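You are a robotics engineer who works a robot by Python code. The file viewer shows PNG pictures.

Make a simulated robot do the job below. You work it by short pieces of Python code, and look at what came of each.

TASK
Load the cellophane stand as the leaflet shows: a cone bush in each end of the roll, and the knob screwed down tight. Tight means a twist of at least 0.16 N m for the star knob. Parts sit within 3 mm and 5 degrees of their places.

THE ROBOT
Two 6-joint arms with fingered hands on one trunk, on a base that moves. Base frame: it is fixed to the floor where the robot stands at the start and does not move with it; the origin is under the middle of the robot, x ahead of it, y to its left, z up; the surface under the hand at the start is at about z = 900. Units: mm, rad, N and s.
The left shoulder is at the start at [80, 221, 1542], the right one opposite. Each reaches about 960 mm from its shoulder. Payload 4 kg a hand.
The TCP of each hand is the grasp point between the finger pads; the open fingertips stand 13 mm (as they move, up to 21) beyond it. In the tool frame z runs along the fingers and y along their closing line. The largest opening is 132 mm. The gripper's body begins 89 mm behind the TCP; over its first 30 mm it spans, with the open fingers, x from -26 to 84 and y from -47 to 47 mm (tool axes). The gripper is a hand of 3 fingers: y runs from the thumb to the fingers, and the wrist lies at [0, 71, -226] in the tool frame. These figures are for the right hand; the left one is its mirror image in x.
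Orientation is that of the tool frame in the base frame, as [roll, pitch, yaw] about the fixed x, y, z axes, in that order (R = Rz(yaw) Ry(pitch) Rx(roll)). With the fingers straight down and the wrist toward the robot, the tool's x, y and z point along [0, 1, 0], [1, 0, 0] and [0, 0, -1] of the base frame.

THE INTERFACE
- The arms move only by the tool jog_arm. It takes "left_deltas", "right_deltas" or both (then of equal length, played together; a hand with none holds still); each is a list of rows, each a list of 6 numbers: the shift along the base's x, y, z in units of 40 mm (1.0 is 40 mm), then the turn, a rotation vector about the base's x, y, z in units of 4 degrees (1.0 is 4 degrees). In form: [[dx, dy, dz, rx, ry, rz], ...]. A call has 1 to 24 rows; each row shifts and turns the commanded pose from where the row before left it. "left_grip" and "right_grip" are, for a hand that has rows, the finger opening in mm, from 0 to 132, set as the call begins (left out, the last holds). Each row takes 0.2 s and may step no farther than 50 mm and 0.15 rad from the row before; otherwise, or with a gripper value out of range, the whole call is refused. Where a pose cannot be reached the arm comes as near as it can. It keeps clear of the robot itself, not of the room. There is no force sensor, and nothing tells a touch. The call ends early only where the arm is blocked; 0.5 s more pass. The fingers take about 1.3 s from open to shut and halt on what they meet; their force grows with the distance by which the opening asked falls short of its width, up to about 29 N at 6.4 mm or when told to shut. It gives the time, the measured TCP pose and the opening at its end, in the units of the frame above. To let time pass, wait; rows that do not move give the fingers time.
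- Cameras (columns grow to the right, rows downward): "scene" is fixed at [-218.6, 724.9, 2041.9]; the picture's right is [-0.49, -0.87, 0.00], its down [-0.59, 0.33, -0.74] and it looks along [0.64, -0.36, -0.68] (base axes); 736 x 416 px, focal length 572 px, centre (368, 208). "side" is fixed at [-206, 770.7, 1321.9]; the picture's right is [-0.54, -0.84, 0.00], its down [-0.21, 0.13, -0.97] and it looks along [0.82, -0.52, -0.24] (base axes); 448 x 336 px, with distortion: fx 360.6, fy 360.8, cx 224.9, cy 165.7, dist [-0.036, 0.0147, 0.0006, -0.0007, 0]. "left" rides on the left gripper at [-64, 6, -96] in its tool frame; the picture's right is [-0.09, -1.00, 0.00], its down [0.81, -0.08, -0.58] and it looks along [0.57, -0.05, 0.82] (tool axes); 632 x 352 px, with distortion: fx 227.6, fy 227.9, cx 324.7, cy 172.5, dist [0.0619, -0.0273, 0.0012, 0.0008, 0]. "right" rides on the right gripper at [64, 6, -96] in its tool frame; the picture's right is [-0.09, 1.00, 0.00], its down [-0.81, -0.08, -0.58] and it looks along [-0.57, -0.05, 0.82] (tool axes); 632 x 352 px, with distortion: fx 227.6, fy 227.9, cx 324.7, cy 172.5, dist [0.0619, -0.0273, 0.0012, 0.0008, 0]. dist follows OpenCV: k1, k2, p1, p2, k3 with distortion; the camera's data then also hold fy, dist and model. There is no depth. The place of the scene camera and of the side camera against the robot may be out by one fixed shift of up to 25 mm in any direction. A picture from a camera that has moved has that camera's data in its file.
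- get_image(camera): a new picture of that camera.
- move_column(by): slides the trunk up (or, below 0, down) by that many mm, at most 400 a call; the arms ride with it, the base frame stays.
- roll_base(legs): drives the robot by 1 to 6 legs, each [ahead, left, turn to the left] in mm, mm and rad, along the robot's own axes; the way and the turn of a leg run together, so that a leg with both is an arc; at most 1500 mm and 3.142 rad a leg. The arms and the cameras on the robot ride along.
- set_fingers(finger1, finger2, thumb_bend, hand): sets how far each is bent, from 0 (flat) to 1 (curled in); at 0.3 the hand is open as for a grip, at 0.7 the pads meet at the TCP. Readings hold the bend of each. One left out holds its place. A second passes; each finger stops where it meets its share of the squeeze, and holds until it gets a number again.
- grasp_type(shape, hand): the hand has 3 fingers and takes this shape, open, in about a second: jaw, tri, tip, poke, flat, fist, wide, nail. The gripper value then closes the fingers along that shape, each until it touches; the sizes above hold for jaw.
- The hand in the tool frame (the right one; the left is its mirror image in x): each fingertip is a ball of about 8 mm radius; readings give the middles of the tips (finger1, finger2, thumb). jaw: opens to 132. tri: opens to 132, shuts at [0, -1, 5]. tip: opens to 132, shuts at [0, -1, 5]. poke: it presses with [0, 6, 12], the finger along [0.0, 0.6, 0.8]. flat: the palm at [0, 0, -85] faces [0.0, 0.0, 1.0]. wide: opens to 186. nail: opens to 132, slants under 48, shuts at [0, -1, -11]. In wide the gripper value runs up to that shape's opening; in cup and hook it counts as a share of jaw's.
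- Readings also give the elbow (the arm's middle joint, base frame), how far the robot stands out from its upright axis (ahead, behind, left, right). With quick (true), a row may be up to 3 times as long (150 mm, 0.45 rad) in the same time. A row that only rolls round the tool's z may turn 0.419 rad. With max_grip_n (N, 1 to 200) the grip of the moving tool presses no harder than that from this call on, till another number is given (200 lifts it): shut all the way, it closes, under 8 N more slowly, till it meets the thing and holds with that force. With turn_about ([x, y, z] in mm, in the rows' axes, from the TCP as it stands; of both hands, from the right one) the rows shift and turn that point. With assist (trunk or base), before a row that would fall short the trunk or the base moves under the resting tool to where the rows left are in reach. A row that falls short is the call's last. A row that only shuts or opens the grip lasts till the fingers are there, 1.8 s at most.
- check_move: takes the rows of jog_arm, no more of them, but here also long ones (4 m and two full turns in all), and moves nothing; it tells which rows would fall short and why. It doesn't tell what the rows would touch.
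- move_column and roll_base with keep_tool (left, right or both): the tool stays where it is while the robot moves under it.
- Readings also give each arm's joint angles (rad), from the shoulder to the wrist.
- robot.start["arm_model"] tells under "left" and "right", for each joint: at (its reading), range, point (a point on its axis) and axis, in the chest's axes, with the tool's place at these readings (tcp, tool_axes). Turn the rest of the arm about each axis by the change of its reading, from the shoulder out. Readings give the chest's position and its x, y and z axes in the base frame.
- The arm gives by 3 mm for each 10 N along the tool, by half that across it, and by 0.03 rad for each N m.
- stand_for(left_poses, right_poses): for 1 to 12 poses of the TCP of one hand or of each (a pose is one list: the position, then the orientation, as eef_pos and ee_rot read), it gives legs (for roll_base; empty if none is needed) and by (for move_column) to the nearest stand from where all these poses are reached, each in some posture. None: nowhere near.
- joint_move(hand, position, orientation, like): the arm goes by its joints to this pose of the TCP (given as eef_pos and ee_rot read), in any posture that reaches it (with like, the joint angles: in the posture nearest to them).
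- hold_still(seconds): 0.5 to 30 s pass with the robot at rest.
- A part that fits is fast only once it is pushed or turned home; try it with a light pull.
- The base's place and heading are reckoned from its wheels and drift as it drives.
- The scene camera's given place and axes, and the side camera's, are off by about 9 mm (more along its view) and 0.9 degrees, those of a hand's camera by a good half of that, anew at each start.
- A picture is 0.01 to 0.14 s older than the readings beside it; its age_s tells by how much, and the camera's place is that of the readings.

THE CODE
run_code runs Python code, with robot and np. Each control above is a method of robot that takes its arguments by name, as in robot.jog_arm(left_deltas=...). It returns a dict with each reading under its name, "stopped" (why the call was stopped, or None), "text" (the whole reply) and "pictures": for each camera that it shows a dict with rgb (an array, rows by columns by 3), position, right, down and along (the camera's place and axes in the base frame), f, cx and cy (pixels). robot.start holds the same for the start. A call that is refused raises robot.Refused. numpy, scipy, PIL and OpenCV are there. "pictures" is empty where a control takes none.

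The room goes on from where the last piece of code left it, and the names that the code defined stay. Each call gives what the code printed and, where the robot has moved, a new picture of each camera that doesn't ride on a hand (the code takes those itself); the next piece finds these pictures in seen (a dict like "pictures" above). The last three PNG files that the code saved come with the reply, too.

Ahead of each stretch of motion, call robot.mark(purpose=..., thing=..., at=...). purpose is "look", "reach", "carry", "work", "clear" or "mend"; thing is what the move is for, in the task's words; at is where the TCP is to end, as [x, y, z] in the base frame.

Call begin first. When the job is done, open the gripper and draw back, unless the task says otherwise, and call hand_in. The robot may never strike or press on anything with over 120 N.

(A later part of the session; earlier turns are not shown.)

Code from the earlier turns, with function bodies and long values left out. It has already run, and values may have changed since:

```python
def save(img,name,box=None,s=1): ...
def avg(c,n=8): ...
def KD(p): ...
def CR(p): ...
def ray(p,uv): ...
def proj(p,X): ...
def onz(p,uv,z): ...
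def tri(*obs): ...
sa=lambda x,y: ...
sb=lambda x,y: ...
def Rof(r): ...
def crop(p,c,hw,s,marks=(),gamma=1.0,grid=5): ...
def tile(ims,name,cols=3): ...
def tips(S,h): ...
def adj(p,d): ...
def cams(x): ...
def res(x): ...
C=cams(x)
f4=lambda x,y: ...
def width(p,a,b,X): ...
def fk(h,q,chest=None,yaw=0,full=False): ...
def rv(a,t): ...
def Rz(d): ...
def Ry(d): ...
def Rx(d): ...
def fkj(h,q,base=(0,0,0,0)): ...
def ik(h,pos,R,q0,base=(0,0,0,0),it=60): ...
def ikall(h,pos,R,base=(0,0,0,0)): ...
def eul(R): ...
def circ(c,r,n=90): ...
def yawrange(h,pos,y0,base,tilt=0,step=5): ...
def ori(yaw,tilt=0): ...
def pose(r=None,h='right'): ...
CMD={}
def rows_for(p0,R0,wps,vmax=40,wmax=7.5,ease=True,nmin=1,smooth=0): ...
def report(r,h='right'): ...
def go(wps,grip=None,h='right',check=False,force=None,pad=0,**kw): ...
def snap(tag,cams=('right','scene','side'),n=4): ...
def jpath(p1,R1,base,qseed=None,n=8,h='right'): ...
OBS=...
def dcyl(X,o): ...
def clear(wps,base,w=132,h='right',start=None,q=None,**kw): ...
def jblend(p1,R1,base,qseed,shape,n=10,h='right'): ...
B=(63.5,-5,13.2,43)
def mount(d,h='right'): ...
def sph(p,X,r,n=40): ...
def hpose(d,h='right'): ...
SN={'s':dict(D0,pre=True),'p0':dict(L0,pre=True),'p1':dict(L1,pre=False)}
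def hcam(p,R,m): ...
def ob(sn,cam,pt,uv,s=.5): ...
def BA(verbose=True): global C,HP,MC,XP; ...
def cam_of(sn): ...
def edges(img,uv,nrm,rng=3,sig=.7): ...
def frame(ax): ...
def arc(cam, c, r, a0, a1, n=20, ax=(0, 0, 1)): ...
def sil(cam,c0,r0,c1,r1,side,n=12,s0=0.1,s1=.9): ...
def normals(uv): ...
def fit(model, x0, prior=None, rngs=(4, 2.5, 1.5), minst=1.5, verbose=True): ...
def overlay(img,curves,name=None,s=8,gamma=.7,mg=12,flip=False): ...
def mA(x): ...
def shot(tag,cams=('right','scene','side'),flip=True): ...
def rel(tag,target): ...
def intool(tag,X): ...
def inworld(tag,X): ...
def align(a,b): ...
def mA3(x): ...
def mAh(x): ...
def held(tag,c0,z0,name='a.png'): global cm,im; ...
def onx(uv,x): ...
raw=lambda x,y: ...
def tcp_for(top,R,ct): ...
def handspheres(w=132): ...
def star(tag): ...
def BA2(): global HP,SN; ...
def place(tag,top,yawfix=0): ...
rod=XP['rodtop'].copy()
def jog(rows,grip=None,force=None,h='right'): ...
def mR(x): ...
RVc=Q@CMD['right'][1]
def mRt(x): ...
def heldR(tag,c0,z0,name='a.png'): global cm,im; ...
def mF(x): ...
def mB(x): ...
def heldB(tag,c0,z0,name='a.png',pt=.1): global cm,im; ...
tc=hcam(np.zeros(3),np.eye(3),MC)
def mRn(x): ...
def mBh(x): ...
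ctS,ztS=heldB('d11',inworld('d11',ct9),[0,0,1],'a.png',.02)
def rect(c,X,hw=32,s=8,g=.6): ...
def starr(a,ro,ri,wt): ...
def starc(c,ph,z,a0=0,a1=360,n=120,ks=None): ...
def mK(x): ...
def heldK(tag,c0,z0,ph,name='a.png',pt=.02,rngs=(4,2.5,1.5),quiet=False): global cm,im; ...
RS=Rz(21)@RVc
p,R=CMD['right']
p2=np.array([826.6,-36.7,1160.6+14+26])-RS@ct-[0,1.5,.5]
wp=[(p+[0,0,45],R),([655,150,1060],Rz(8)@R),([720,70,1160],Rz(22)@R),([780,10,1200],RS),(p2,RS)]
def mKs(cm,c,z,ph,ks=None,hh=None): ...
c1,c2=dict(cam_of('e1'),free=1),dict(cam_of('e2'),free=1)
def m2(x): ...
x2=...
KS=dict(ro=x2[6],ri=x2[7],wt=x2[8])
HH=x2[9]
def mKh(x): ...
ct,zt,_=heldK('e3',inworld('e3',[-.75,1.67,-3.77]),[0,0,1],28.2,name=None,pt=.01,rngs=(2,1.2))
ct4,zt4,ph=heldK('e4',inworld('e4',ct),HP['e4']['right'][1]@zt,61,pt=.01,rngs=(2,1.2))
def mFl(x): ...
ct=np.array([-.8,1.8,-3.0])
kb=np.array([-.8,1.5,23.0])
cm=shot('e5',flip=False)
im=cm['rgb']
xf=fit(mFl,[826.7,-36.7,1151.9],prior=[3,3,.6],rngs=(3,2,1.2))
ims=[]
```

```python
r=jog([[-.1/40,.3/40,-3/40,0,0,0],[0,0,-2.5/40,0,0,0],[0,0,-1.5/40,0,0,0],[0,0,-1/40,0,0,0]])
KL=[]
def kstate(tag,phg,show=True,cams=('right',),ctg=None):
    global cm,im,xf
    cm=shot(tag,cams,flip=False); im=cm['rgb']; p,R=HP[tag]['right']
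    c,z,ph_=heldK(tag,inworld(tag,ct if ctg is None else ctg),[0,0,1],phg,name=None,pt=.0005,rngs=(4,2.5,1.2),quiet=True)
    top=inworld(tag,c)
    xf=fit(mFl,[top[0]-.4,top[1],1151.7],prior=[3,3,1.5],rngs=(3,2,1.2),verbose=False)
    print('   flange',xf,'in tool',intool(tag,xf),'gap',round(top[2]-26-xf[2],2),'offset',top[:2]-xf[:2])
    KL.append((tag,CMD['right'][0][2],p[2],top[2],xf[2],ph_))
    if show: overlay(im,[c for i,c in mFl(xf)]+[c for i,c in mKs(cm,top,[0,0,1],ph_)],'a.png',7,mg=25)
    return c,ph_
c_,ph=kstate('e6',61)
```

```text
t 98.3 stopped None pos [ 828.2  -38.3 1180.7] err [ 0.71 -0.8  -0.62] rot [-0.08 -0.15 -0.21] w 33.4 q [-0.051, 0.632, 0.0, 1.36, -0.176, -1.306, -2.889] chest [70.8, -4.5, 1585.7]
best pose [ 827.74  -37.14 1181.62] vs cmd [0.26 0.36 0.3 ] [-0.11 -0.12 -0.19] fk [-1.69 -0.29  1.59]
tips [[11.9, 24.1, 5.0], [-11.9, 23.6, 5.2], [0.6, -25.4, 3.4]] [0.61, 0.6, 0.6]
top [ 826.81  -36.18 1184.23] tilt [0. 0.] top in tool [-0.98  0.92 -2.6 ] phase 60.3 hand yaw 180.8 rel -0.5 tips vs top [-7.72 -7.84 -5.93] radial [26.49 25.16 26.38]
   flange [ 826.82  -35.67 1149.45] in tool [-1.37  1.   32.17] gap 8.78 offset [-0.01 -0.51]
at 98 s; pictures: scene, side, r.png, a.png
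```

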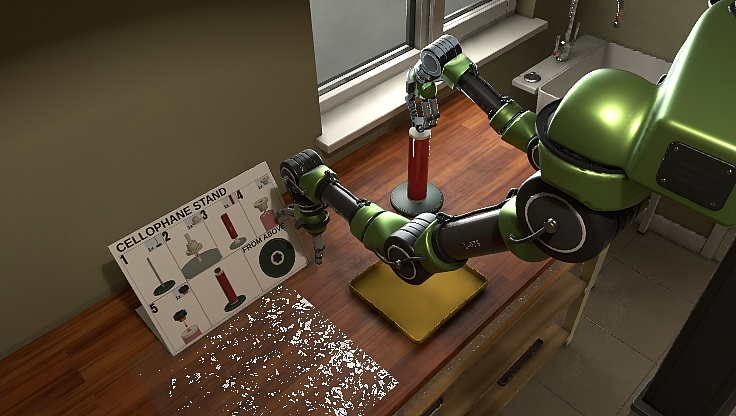

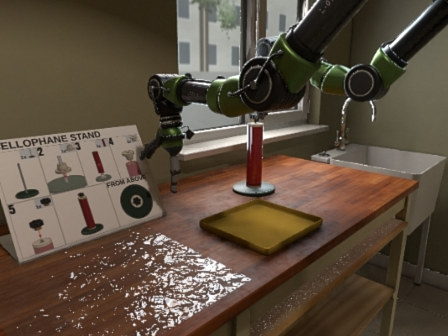

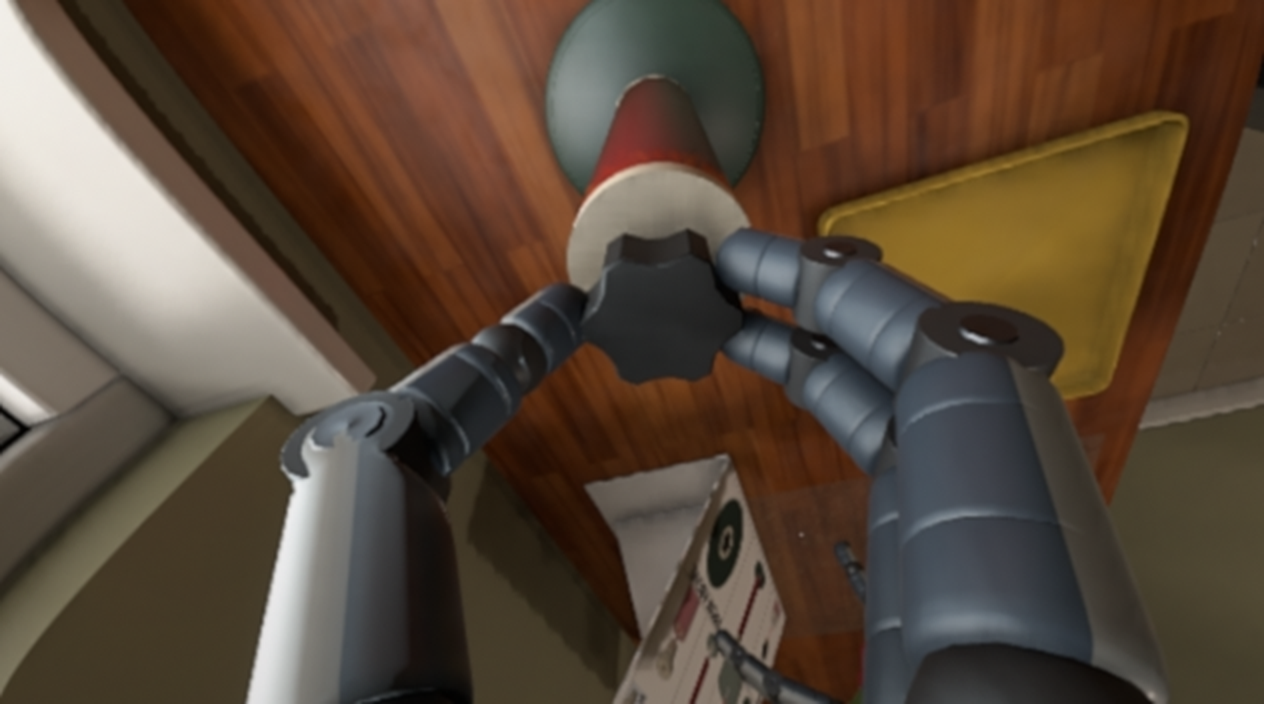

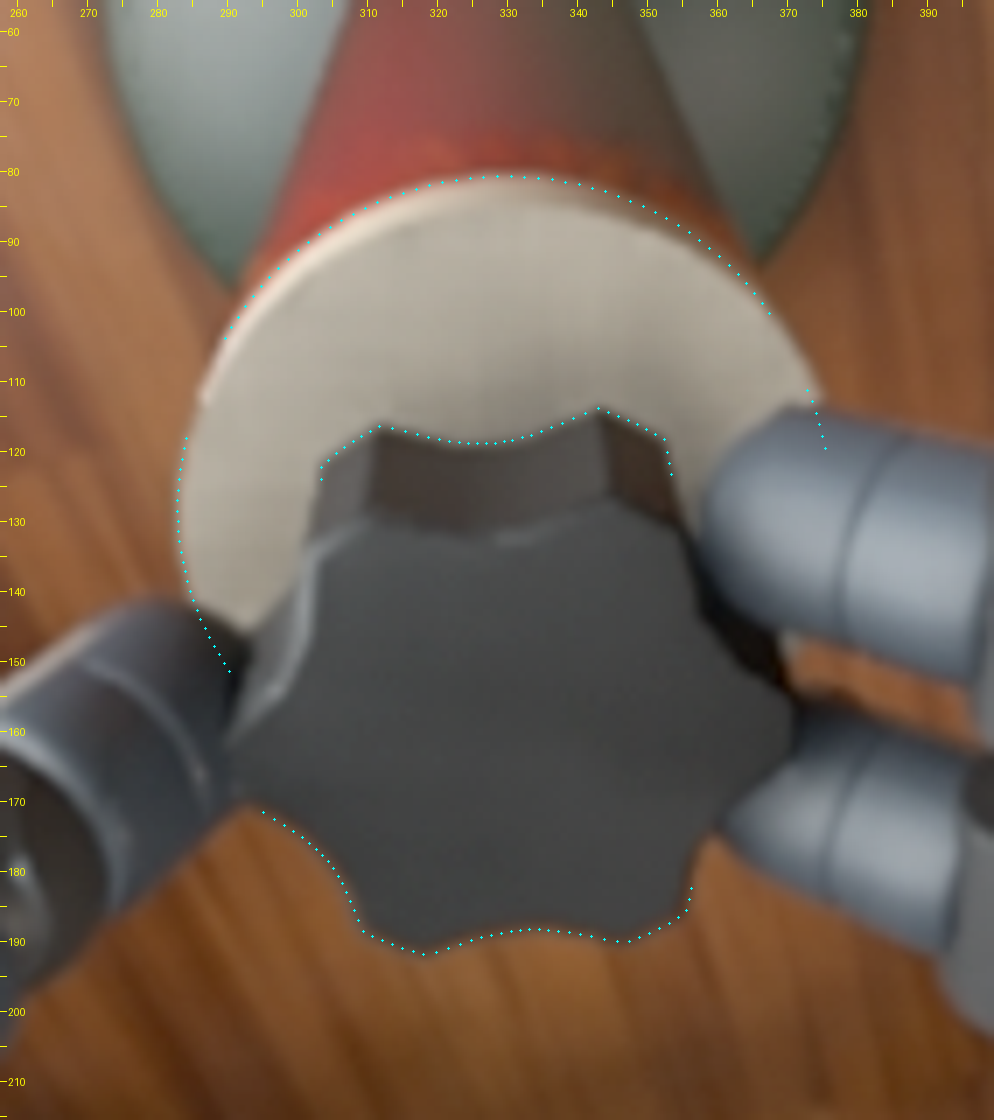

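```python
def mFl(x): return [(im,arc(cm,x[:3]-[0,0,8],29.2,-50,55,50)),(im,arc(cm,x[:3],29.2,68,95,20))]
def kstate(tag,phg,show=True,cams=('right',),ctg=None):
    global cm,im,xf,ct
    if tag in SN: cm=cam_of(tag)
    else: cm=shot(tag,cams,flip=False)
    im=cm['rgb']; p,R=HP[tag]['right']
    c,z,ph_=heldK(tag,inworld(tag,ct if ctg is None else ctg),[0,0,1],phg,name=None,pt=.0005,rngs=(4,2.5,1.2),quiet=True)
    top=inworld(tag,c)
    xf=fit(mFl,[top[0]-.4,top[1],1151.7],prior=[3,3,.1],rngs=(3,2,1.2),verbose=False)
    hz=np.mean([p[2],p[2],fkj('right',SN[tag]['r']['right_joint angles'],B)[0][2]+SN[tag]['r']['chest position'][2]-1585.3])
    print('   flange',xf,'in tool',intool(tag,xf),'gap',round(top[2]-26-1151.7,2),'offset',top[:2]-xf[:2],'hand z',round(hz,2),'cmd z',round(CMD['right'][0][2],2))
    KL.append((tag,CMD['right'][0][2],p[2],top[2],xf[2],ph_))
    if show: overlay(im,[c for i,c in mFl(xf)]+[c for i,c in mKs(cm,top,[0,0,1],ph_)],'a.png',7,mg=25)
    ct=c
    return ph_
ph=kstate('e6',61,False)
r=jog([[.6/40,0,-1.3/40,0,0,0],[0,0,-1.2/40,0,0,0]])
ph=kstate('e7',ph)
def turnrows(deg,dz,axis=None,step=8,ease=True):
    # turn about the vertical through the knob's axis; deg<0 is clockwise seen from above
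    n=max(1,int(np.ceil(abs(deg)/step+(0.9 if ease and abs(deg)>2*step else 0)))); w=np.ones(n)
    if ease and abs(deg)>2*step: w[0]=.6; w[-1]=.5
    w/=w.sum(); off=CMD['right'][1]@(np.array([-.6,1.0,0]) if axis is None else axis); off[2]=0; rows=[]
    for k in w:
        o2=Rz(deg*k)@off; d=off-o2; off=o2; rows.append([d[0]/40,d[1]/40,dz*k/40,0,0,deg*k/4])
    return rows
print(robot.check_move(right_deltas=turnrows(-130,0,step=6,ease=False))['text'])
```

```text
top [ 826.81  -36.18 1184.23] tilt [0. 0.] top in tool [-0.98  0.92 -2.6 ] phase 60.3 hand yaw 180.8 rel -0.5 tips vs top [-7.72 -7.84 -5.93] radial [26.49 25.16 26.38]
   flange [ 826.43  -36.27 1151.67] in tool [-0.79  1.4  29.95] gap 6.53 offset [0.38 0.09] hand z 1182.18 cmd z 1181.32
t 98.9 stopped None pos [ 828.3  -38.3 1180.4] err [ 0.21 -0.8   1.58] rot [-0.08 -0.15 -0.21] w 33.4 q [-0.051, 0.632, 0.0, 1.354, -0.175, -1.302, -2.889] chest [69.9, -4.4, 1585.7]
best pose [ 827.85  -37.14 1181.33] vs cmd [-0.24  0.36  2.5 ] [-0.11 -0.13 -0.18] fk [-2.18 -0.03  1.96]
tips [[11.9, 24.1, 5.0], [-11.9, 23.6, 5.2], [0.6, -25.4, 3.4]] [0.61, 0.6, 0.6]
top [ 826.88  -36.13 1183.98] tilt [0. 0.] top in tool [-1.03  0.94 -2.66] phase 60.4 hand yaw 180.8 rel -0.4 tips vs top [-7.78 -7.89 -5.98] radial [26.49 25.12 26.41]
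   flange [ 826.49  -36.33 1151.68] in tool [-0.72  1.45 29.65] gap 6.28 offset [0.4 0.2] hand z 1181.28 cmd z 1178.82
right hand would fall short: row 21, 22 (row 21: the arm is stretched; short by 3.0 mm and 0.052 rad; the last pose is in reach with the trunk moved by -50.0 mm; with assist the robot looks for a place from which the rows are in reach)
right fingertips at the last pose, as now bent (base frame): [[831.0, -11.0, 1174.0], [850.0, -26.0, 1174.0], [809.0, -56.0, 1175.0]]
at 99 s; pictures: scene, side, r.png, a.png
```

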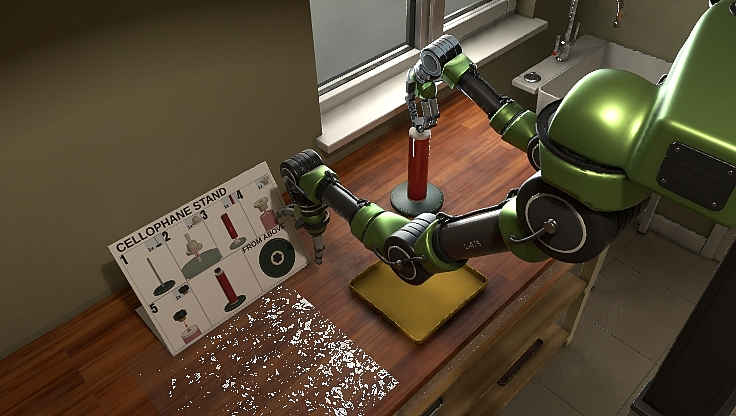

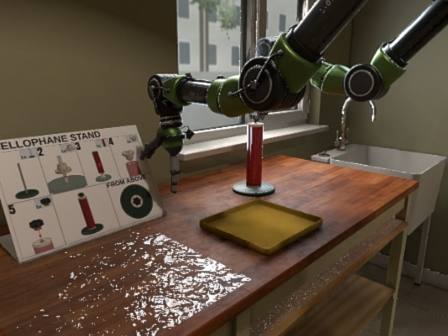

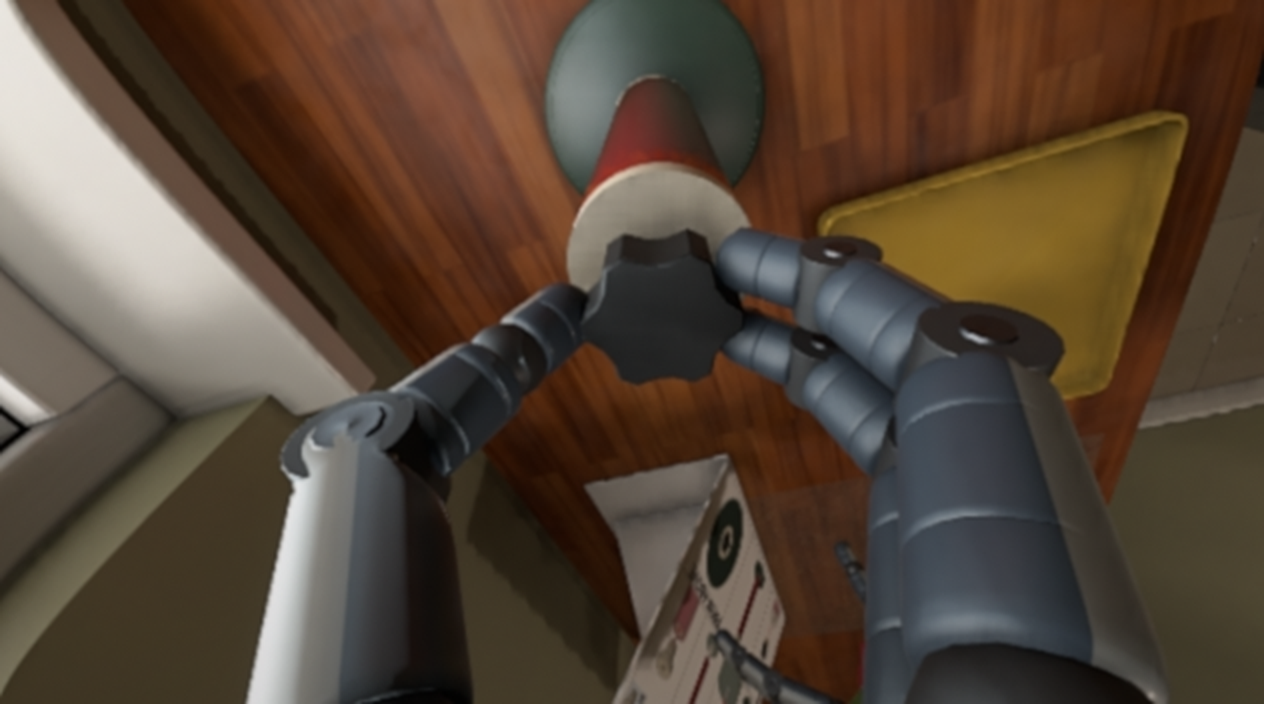

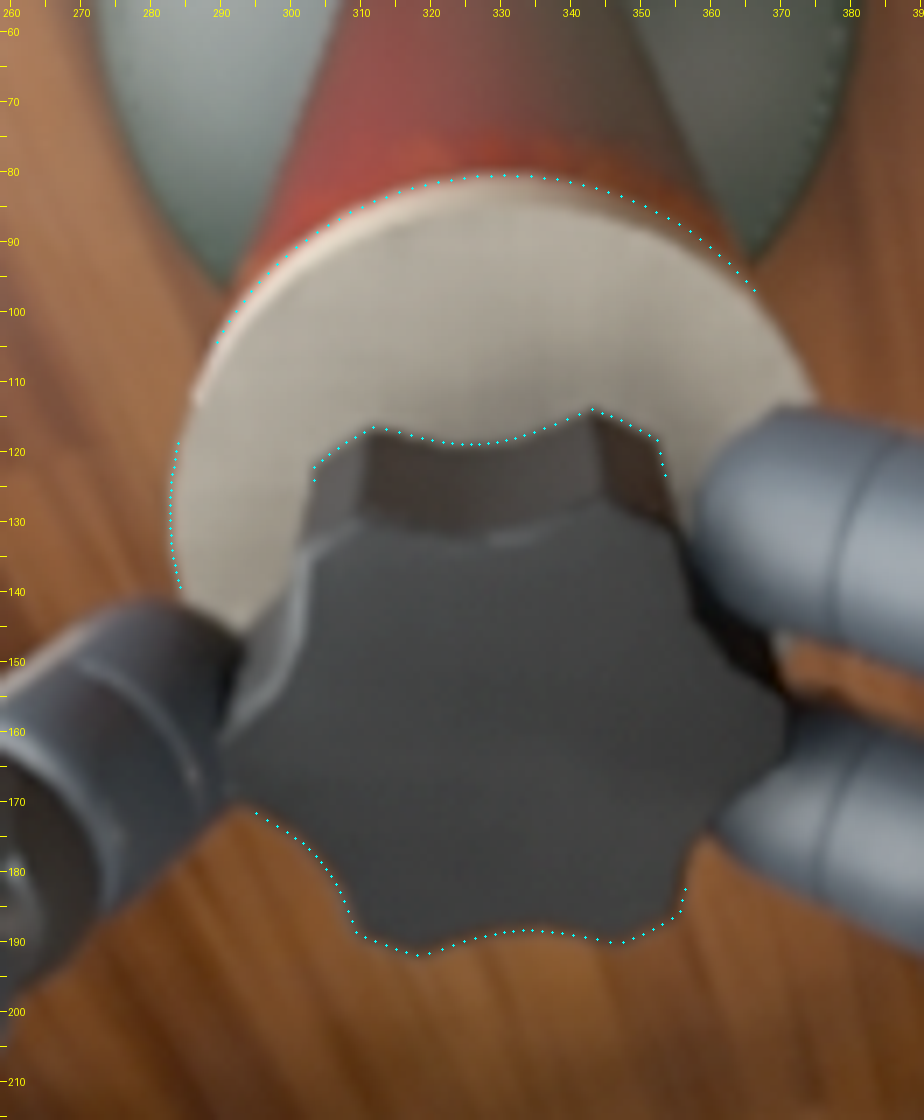

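```python
robot.mark(purpose='work',thing='star knob',at=[827,-37,1178])
r=jog(turnrows(-50,0.3,step=6))
ph=kstate('f1',ph-50,cams=('right','scene','side'))
```

```text
t 101.3 stopped None pos [ 828.2  -38.2 1180.3] err [ 0.92 -0.14  1.18] rot [-0.17 -0.11  0.11] w 33.8 q [-0.124, 0.747, 0.0, 1.145, -0.646, -1.588, -2.047] chest [69.7, -3.3, 1584.7]
best pose [ 828.38  -38.01 1180.86] vs cmd [1.1  0.05 1.74] [-0.1  -0.14  0.12] fk [-2.1  -0.5   1.06]
tips [[12.0, 24.0, 4.1], [-11.9, 23.6, 5.2], [0.6, -25.4, 3.4]] [0.61, 0.61, 0.6]
top [ 828.59  -37.15 1184.62] tilt [-0.  0.] top in tool [-0.75  0.5  -3.76] phase 9.9 hand yaw 131.1 rel -1.2 tips vs top [-8.03 -8.98 -7.07] radial [26.69 25.64 25.96]
   flange [ 828.14  -36.91 1151.7 ] in tool [-0.36  1.11 29.16] gap 6.92 offset [ 0.45 -0.24] hand z 1180.43 cmd z 1179.12
at 101 s; pictures: scene, side, r.png, a.png
```

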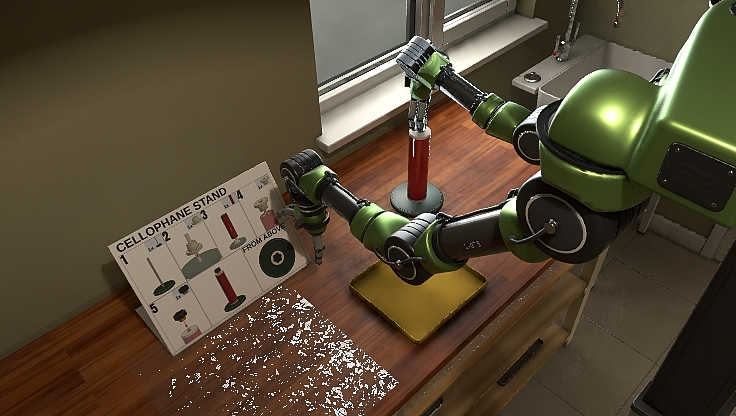

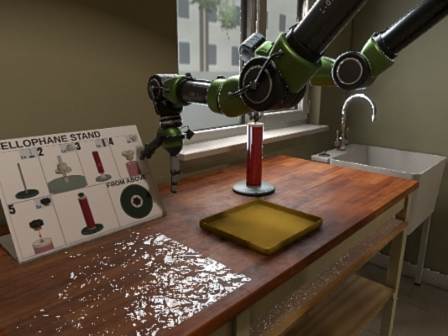

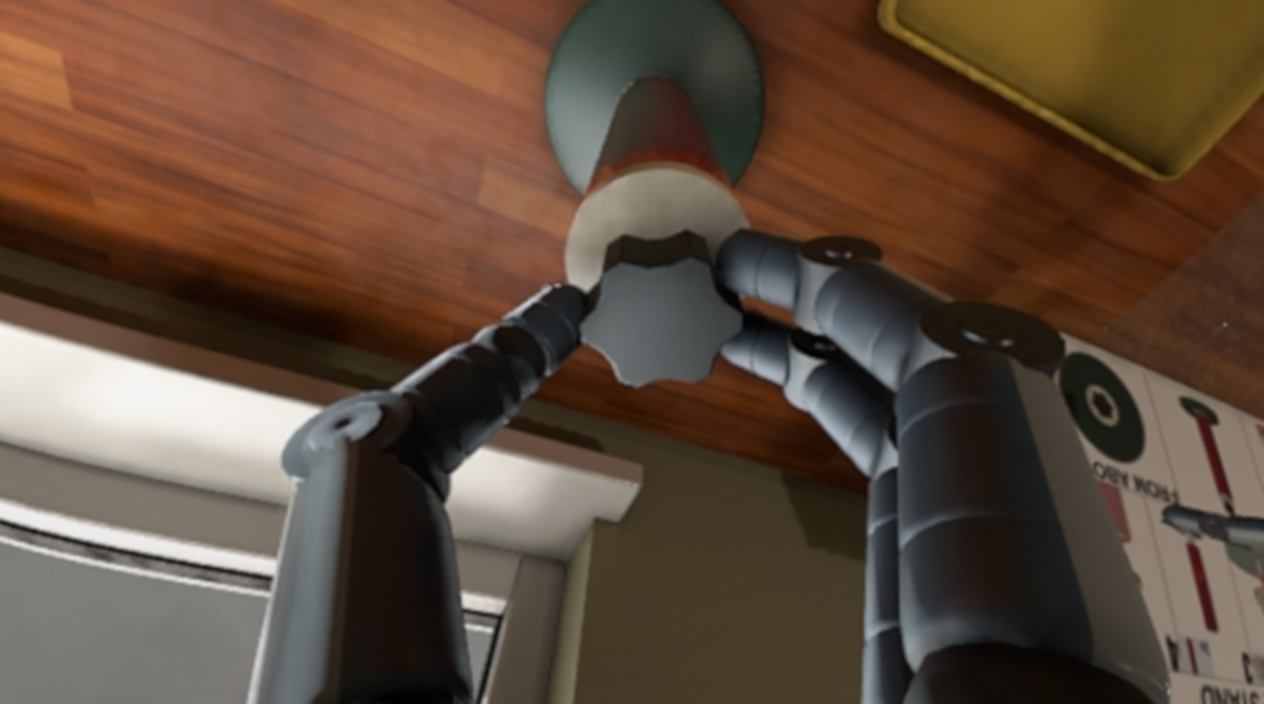

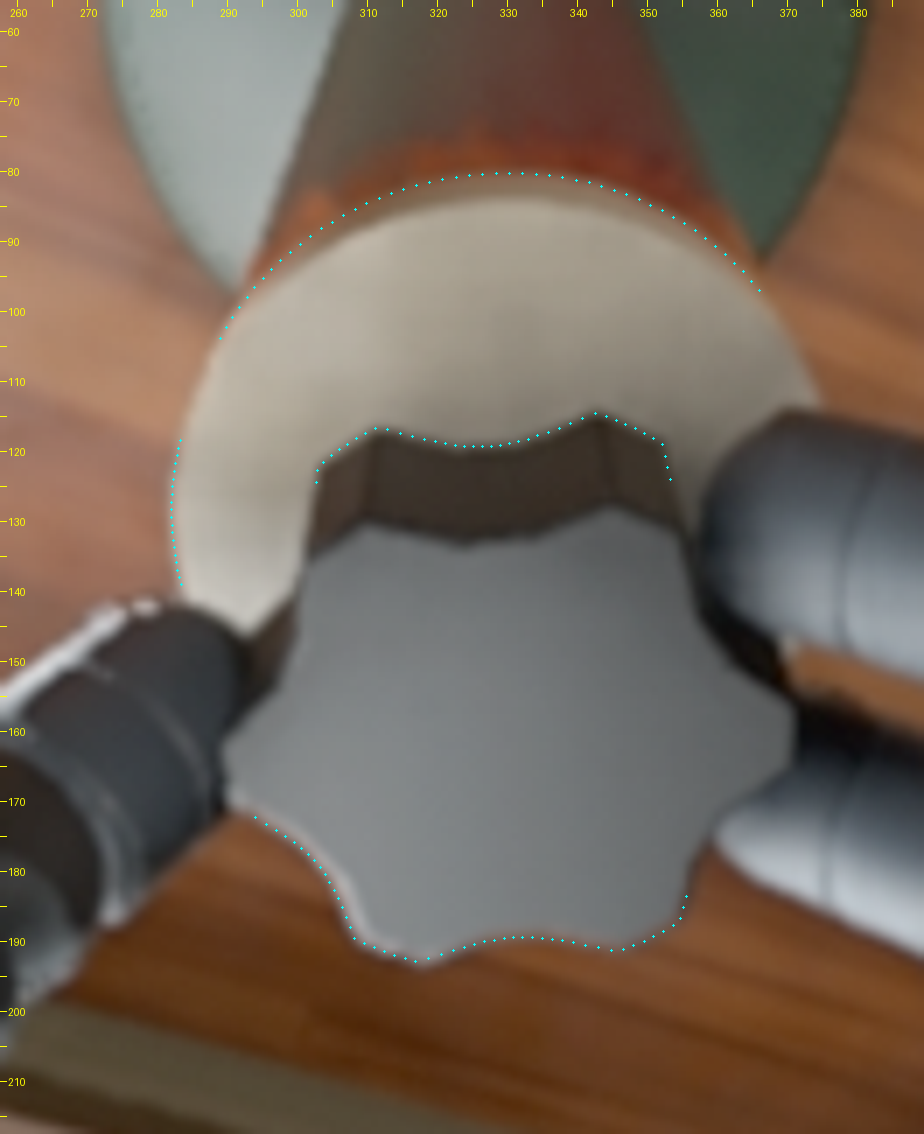

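```python
r=jog(turnrows(-58,0.0,step=7))
ph=kstate('f2',ph-58,cams=('right','scene','side'))
r=jog([[0,0,2/40,0,0,0],[0,0,2/40,0,0,0]])
ph=kstate('f3',ph,cams=('right','scene','side'))
tile([crop(SN[t]['right'],(330,125),(60,60),5,[],.7) for t in('f2','f3')],'b.png',2)
```

```text
t 103.9 stopped None pos [ 827.3  -37.9 1179. ] err [ 1.09 -0.2  -0.12] rot [-0.19  0.27  0.18] w 33.8 q [-0.112, 1.061, 0.0, 0.541, -0.607, -1.988, -1.077] chest [69.3, -3.8, 1584.7]
best pose [ 827.19  -37.84 1179.89] vs cmd [ 0.98 -0.14  0.77] [-0.21  0.25  0.17] fk [-1.46 -0.29  1.29]
tips [[12.0, 24.0, 4.1], [-11.9, 23.6, 5.2], [0.6, -25.4, 3.4]] [0.61, 0.61, 0.6]
top [ 827.92  -37.34 1184.08] tilt [-0. -0.] top in tool [-0.56  0.67 -4.19] phase -47.2 hand yaw 73.2 rel -0.4 tips vs top [-8.46 -9.5  -7.44] radial [26.45 25.54 26.14]
   flange [ 827.52  -37.66 1151.65] in tool [-0.2   0.44 28.24] gap 6.38 offset [0.4  0.32] hand z 1179.86 cmd z 1179.12
t 104.7 stopped None pos [ 827.4  -37.7 1179.5] err [ 1.19 -0.   -3.62] rot [-0.22  0.58  0.18] w 34.0 q [-0.113, 1.061, 0.0, 0.543, -0.607, -1.993, -1.079] chest [70.5, -3.3, 1584.3]
best pose [ 827.38  -37.27 1180.52] vs cmd [ 1.17  0.43 -2.6 ] [-0.24  0.5   0.16] fk [-2.4   0.33 -1.94]
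tips [[12.0, 24.0, 4.1], [-11.9, 23.6, 5.2], [0.6, -25.4, 3.4]] [0.61, 0.61, 0.6]
top [ 827.96  -36.87 1184.22] tilt [-0.  0.] top in tool [-0.43  0.52 -3.7 ] phase -47.3 hand yaw 73.2 rel -0.4 tips vs top [-7.96 -9.09 -6.9 ] radial [26.52 25.71 25.99]
   flange [ 827.58  -37.24 1151.67] in tool [-0.23  0.3  28.85] gap 6.52 offset [0.38 0.37] hand z 1180.41 cmd z 1183.12
at 105 s; pictures: scene, side, r.png, a.png, b.png
```

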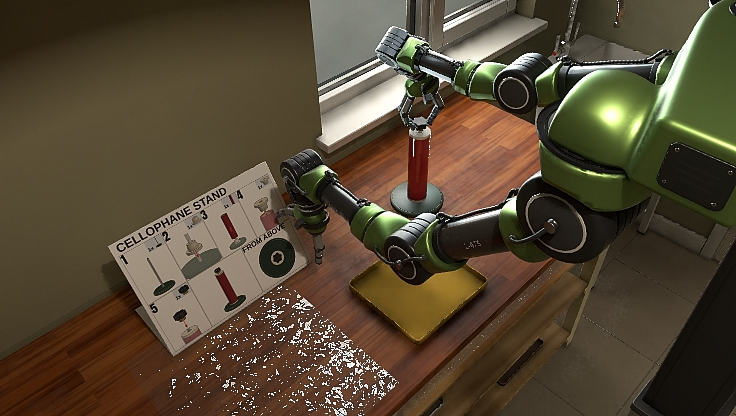

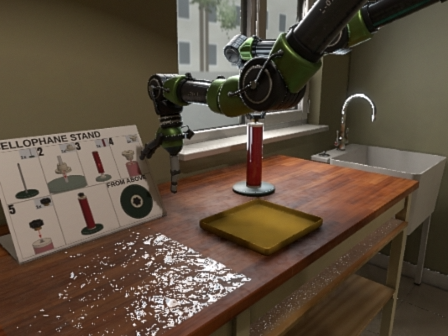

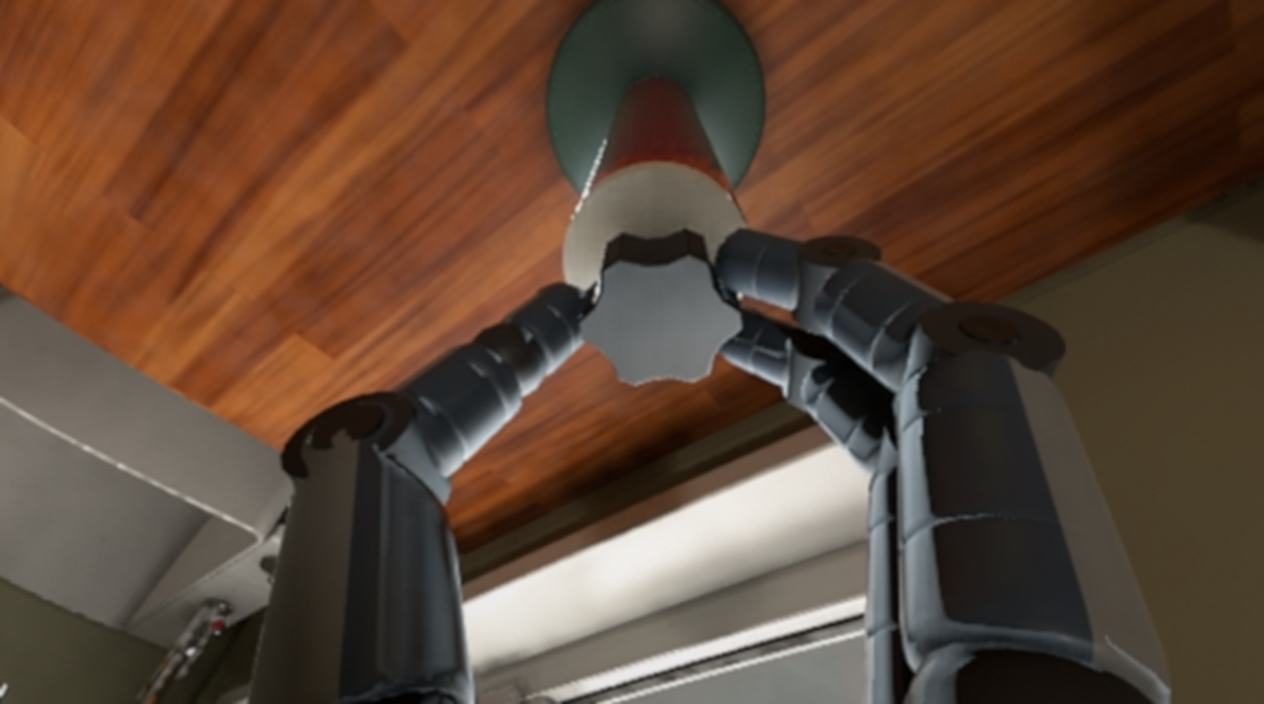

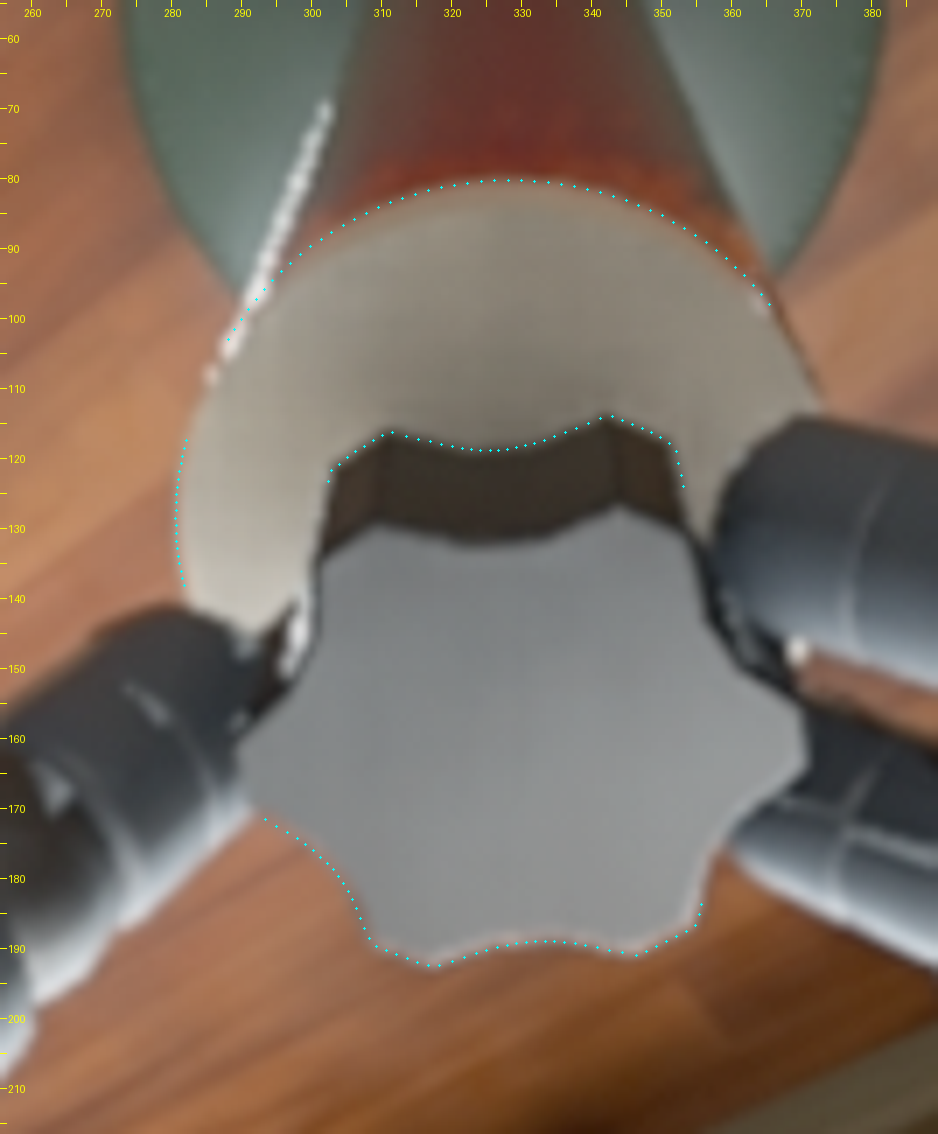

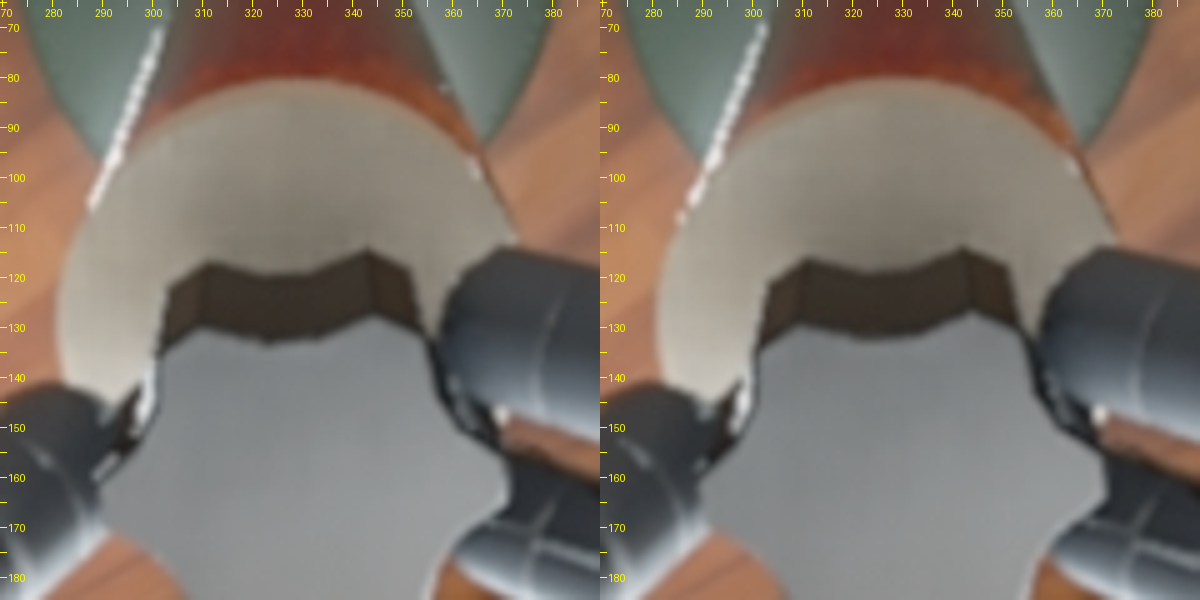

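```python
def mKs(cm,c,z,ph,ks=None,hh=None):
    v=cm['position']-np.array(c); a0=np.degrees(np.arctan2(v[1],v[0])); z=np.array(z,float); z/=np.linalg.norm(z); im=cm['rgb']
    return [(im,proj(cm,starc(c,ph,z,a0+a,a0+b,n,ks))) for a,b,n in [(105,225,50)]]+[(im,proj(cm,starc(np.array(c)-z*(hh or HH),ph,z,a0-42,a0+42,40,ks)))]
r=jog([[0,0,-2.5/40,0,0,0]])
r=jog([[0]*6]+turnrows(108,-0.5,step=8.4),grip=50)
ph=kstate('g0',ph,cams=('right','scene','side'),ctg=[-.5,1,-3.2])
tile([crop(SN[t]['right'],(330,125),(60,60),5,[],.7) for t in('e7','g0')],'b.png',2)
```

```text
t 105.1 stopped None pos [ 827.4  -37.7 1179.2] err [ 1.19 -0.   -1.42] rot [-0.25  0.47  0.18] w 34.0 q [-0.113, 1.061, 0.0, 0.541, -0.607, -1.99, -1.077] chest [70.0, -3.2, 1584.4]
t 109.5 stopped None pos [ 827.4  -36.4 1180.1] err [-0.69  1.1  -0.02] rot [-0.09  0.09 -0.04] w 51.3 q [-0.051, 0.634, 0.0, 1.351, -0.173, -1.306, -2.89] chest [70.6, -3.1, 1584.4]
best pose [ 827.61  -35.95 1180.54] vs cmd [-0.47  1.55  0.41] [-0.07  0.08  0.01] fk [-2.74  0.22  0.46]
tips [[11.5, 33.1, 4.8], [-11.8, 33.0, 5.1], [0.2, -34.9, 3.9]] [0.55, 0.55, 0.54]
top [ 826.96  -35.72 1183.39] tilt [ 0. -0.] top in tool [-0.25  0.65 -2.85] phase -47.2 hand yaw 181.0 rel 11.8 tips vs top [-7.69 -7.89 -6.77] radial [34.5  34.37 35.55]
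   flange [ 826.5   -35.97 1151.68] in tool [ 0.13  1.11 28.86] gap 5.69 offset [0.47 0.24] hand z 1180.25 cmd z 1180.12
at 110 s; pictures: scene, side, r.png, a.png, b.png
```

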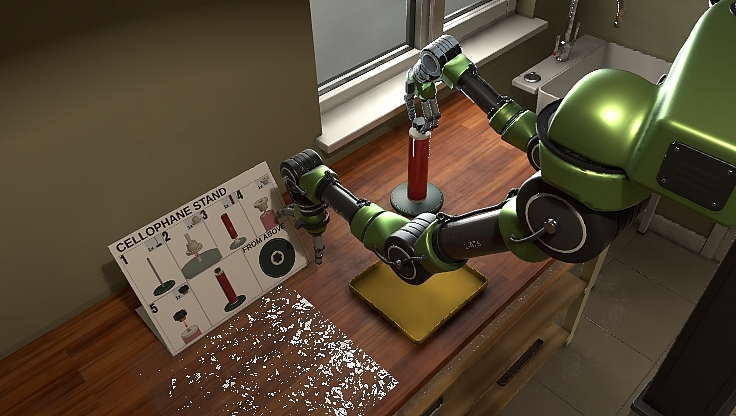

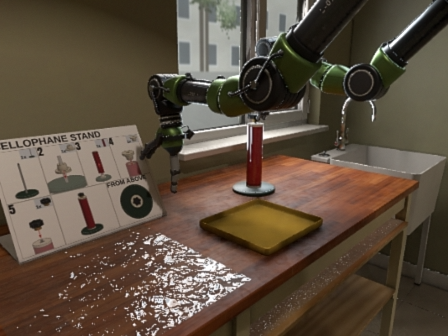

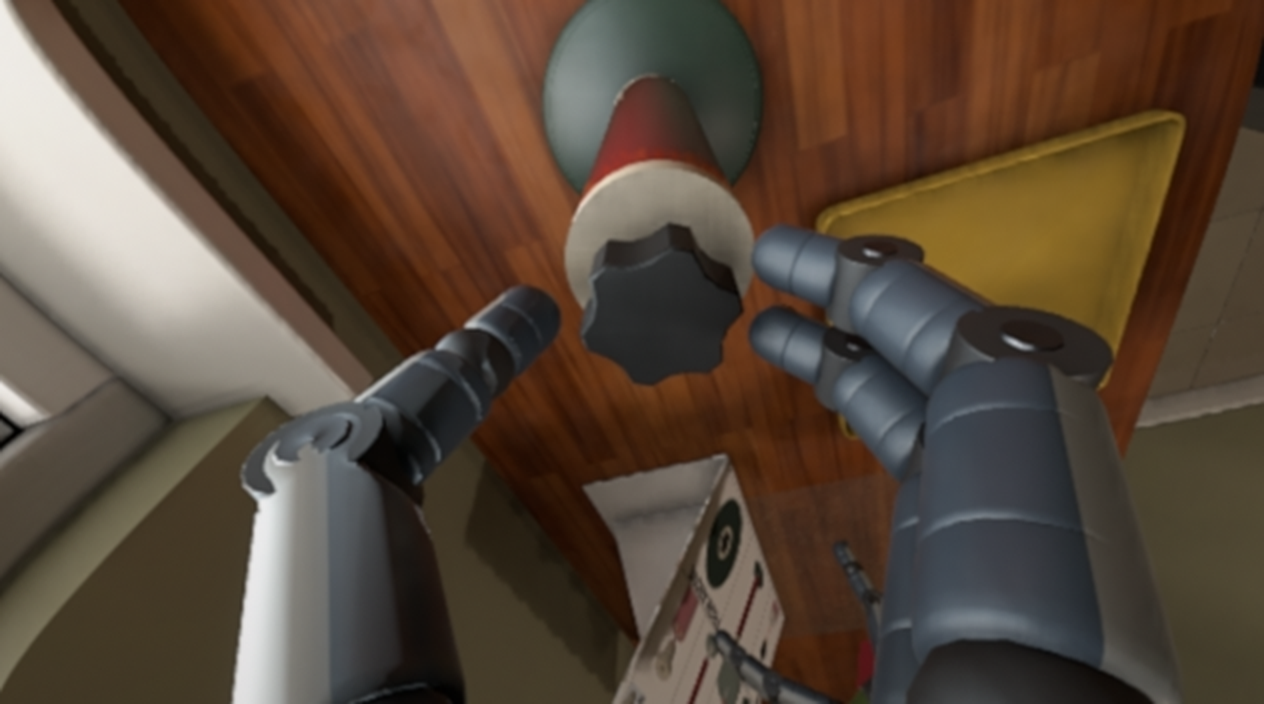

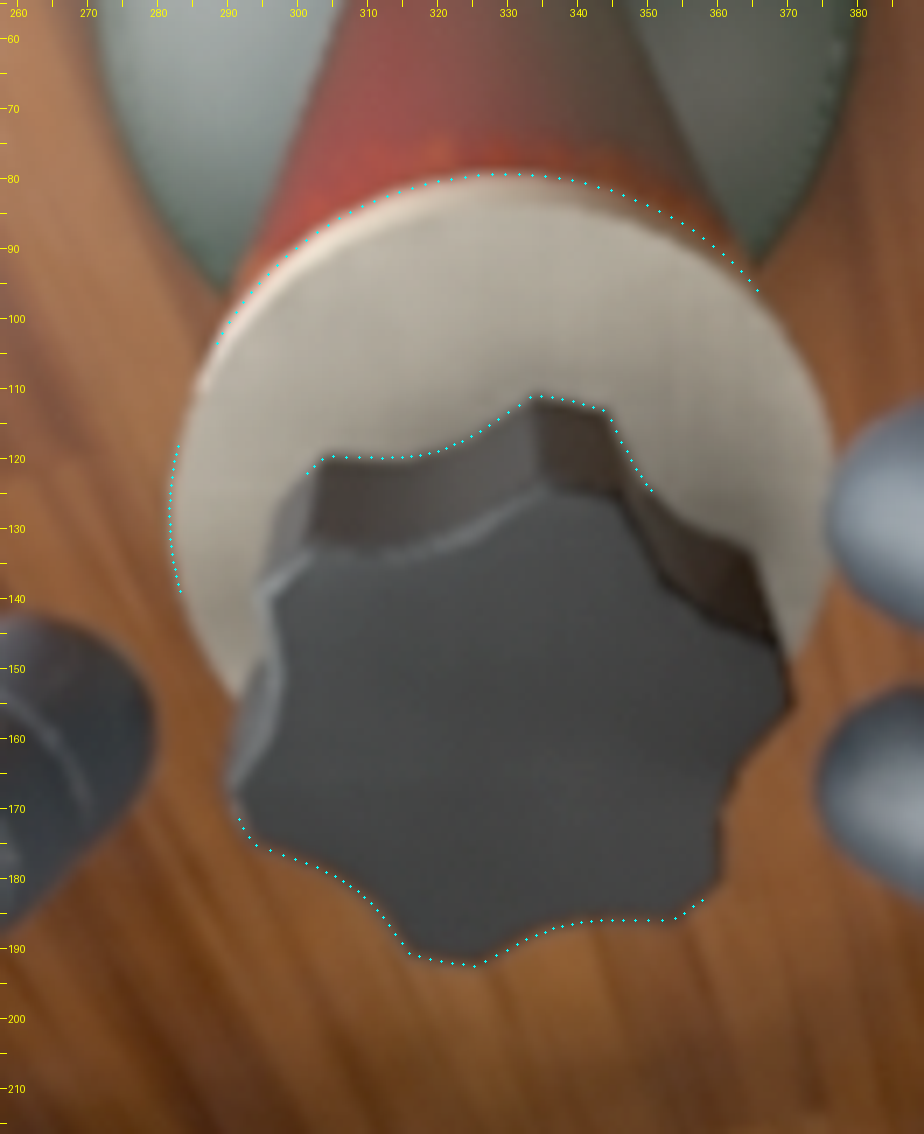

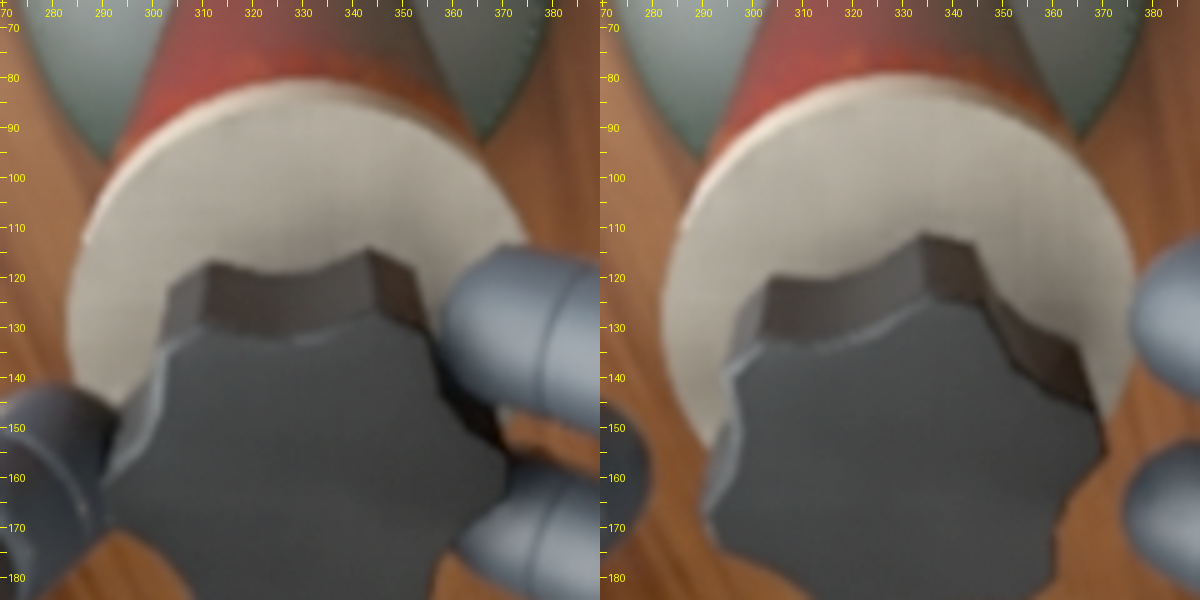

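```python
NS=[1]
def stroke(deg=108,dz=-.7,force=8,show=False):
    global ph
    n=NS[0]=NS[0]+1
    jog([[0]*6]+turnrows(-deg,dz,step=8.4),grip=0,force=force)
    ph0=ph; ph=kstate(f's{n}a',ph-deg,show=show,cams=('right',)); print('STROKE',n,'knob turned',round(ph0-ph,1),'of',deg)
    return ph0-ph
def back(deg=108,dxy=(0,0),dz=0,show=False):
    global ph
    rows=np.array(turnrows(deg,dz,step=8.4)); rows[:,:2]+=np.array(dxy)/40/len(rows)
    jog([[0]*6]+rows.tolist(),grip=48)
    ph=kstate(f's{NS[0]}b',ph,show=show,cams=('right','scene','side'))
t=stroke(show=True)
if abs(t-108)<6: back()
```

```text
t 113.7 stopped None pos [ 826.   -37.9 1179.4] err [-0.21 -0.2  -0.02] rot [-0.49  0.06 -0.05] w 35.5 q [-0.113, 1.056, 0.0, 0.552, -0.609, -1.993, -1.072] chest [70.8, -3.6, 1584.4]
best pose [ 826.17  -37.69 1179.54] vs cmd [-0.04  0.01  0.12] [-0.47  0.08 -0.08] fk [-1.41 -0.2   1.35]
tips [[11.5, 23.8, 4.7], [-12.7, 25.5, 5.2], [-0.5, -26.1, 4.6]] [0.6, 0.6, 0.59]
top [ 826.14  -37.15 1184.41] tilt [-0. -0.] top in tool [ 0.16  0.47 -4.88] phase -151.6 hand yaw 72.9 rel 15.5 tips vs top [ -9.87 -10.23  -9.22] radial [25.84 28.09 26.66]
   flange [ 826.02  -37.57 1151.66] in tool [ 0.36  0.33 27.88] gap 6.71 offset [0.12 0.42] hand z 1179.65 cmd z 1179.42
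STROKE 2 knob turned 104.4 of 108
t 118.2 stopped None pos [ 827.4  -36.6 1178.4] err [-0.69  0.9  -1.02] rot [-0.15  0.09 -0.15] w 48.4 q [-0.052, 0.634, 0.0, 1.347, -0.176, -1.302, -2.887] chest [70.6, -3.0, 1584.4]
best pose [ 827.89  -35.37 1179.34] vs cmd [-0.2   2.13 -0.08] [-0.15  0.1  -0.15] fk [-2.34  0.53 -0.1 ]
tips [[12.5, 31.3, 5.6], [-12.1, 30.7, 4.3], [-0.3, -33.0, 4.5]] [0.56, 0.56, 0.55]
top [ 827.55  -35.43 1183.74] tilt [ 0. -0.] top in tool [ 0.05  0.34 -4.4 ] phase -151.6 hand yaw 180.8 rel 27.6 tips vs top [-10.02  -8.64  -8.93] radial [33.37 32.72 33.33]
   flange [ 827.17  -35.47 1151.68] in tool [ 0.17  0.7  27.67] gap 6.04 offset [0.39 0.04] hand z 1179.03 cmd z 1179.42
at 118 s; pictures: scene, side, a.png, r.png
```

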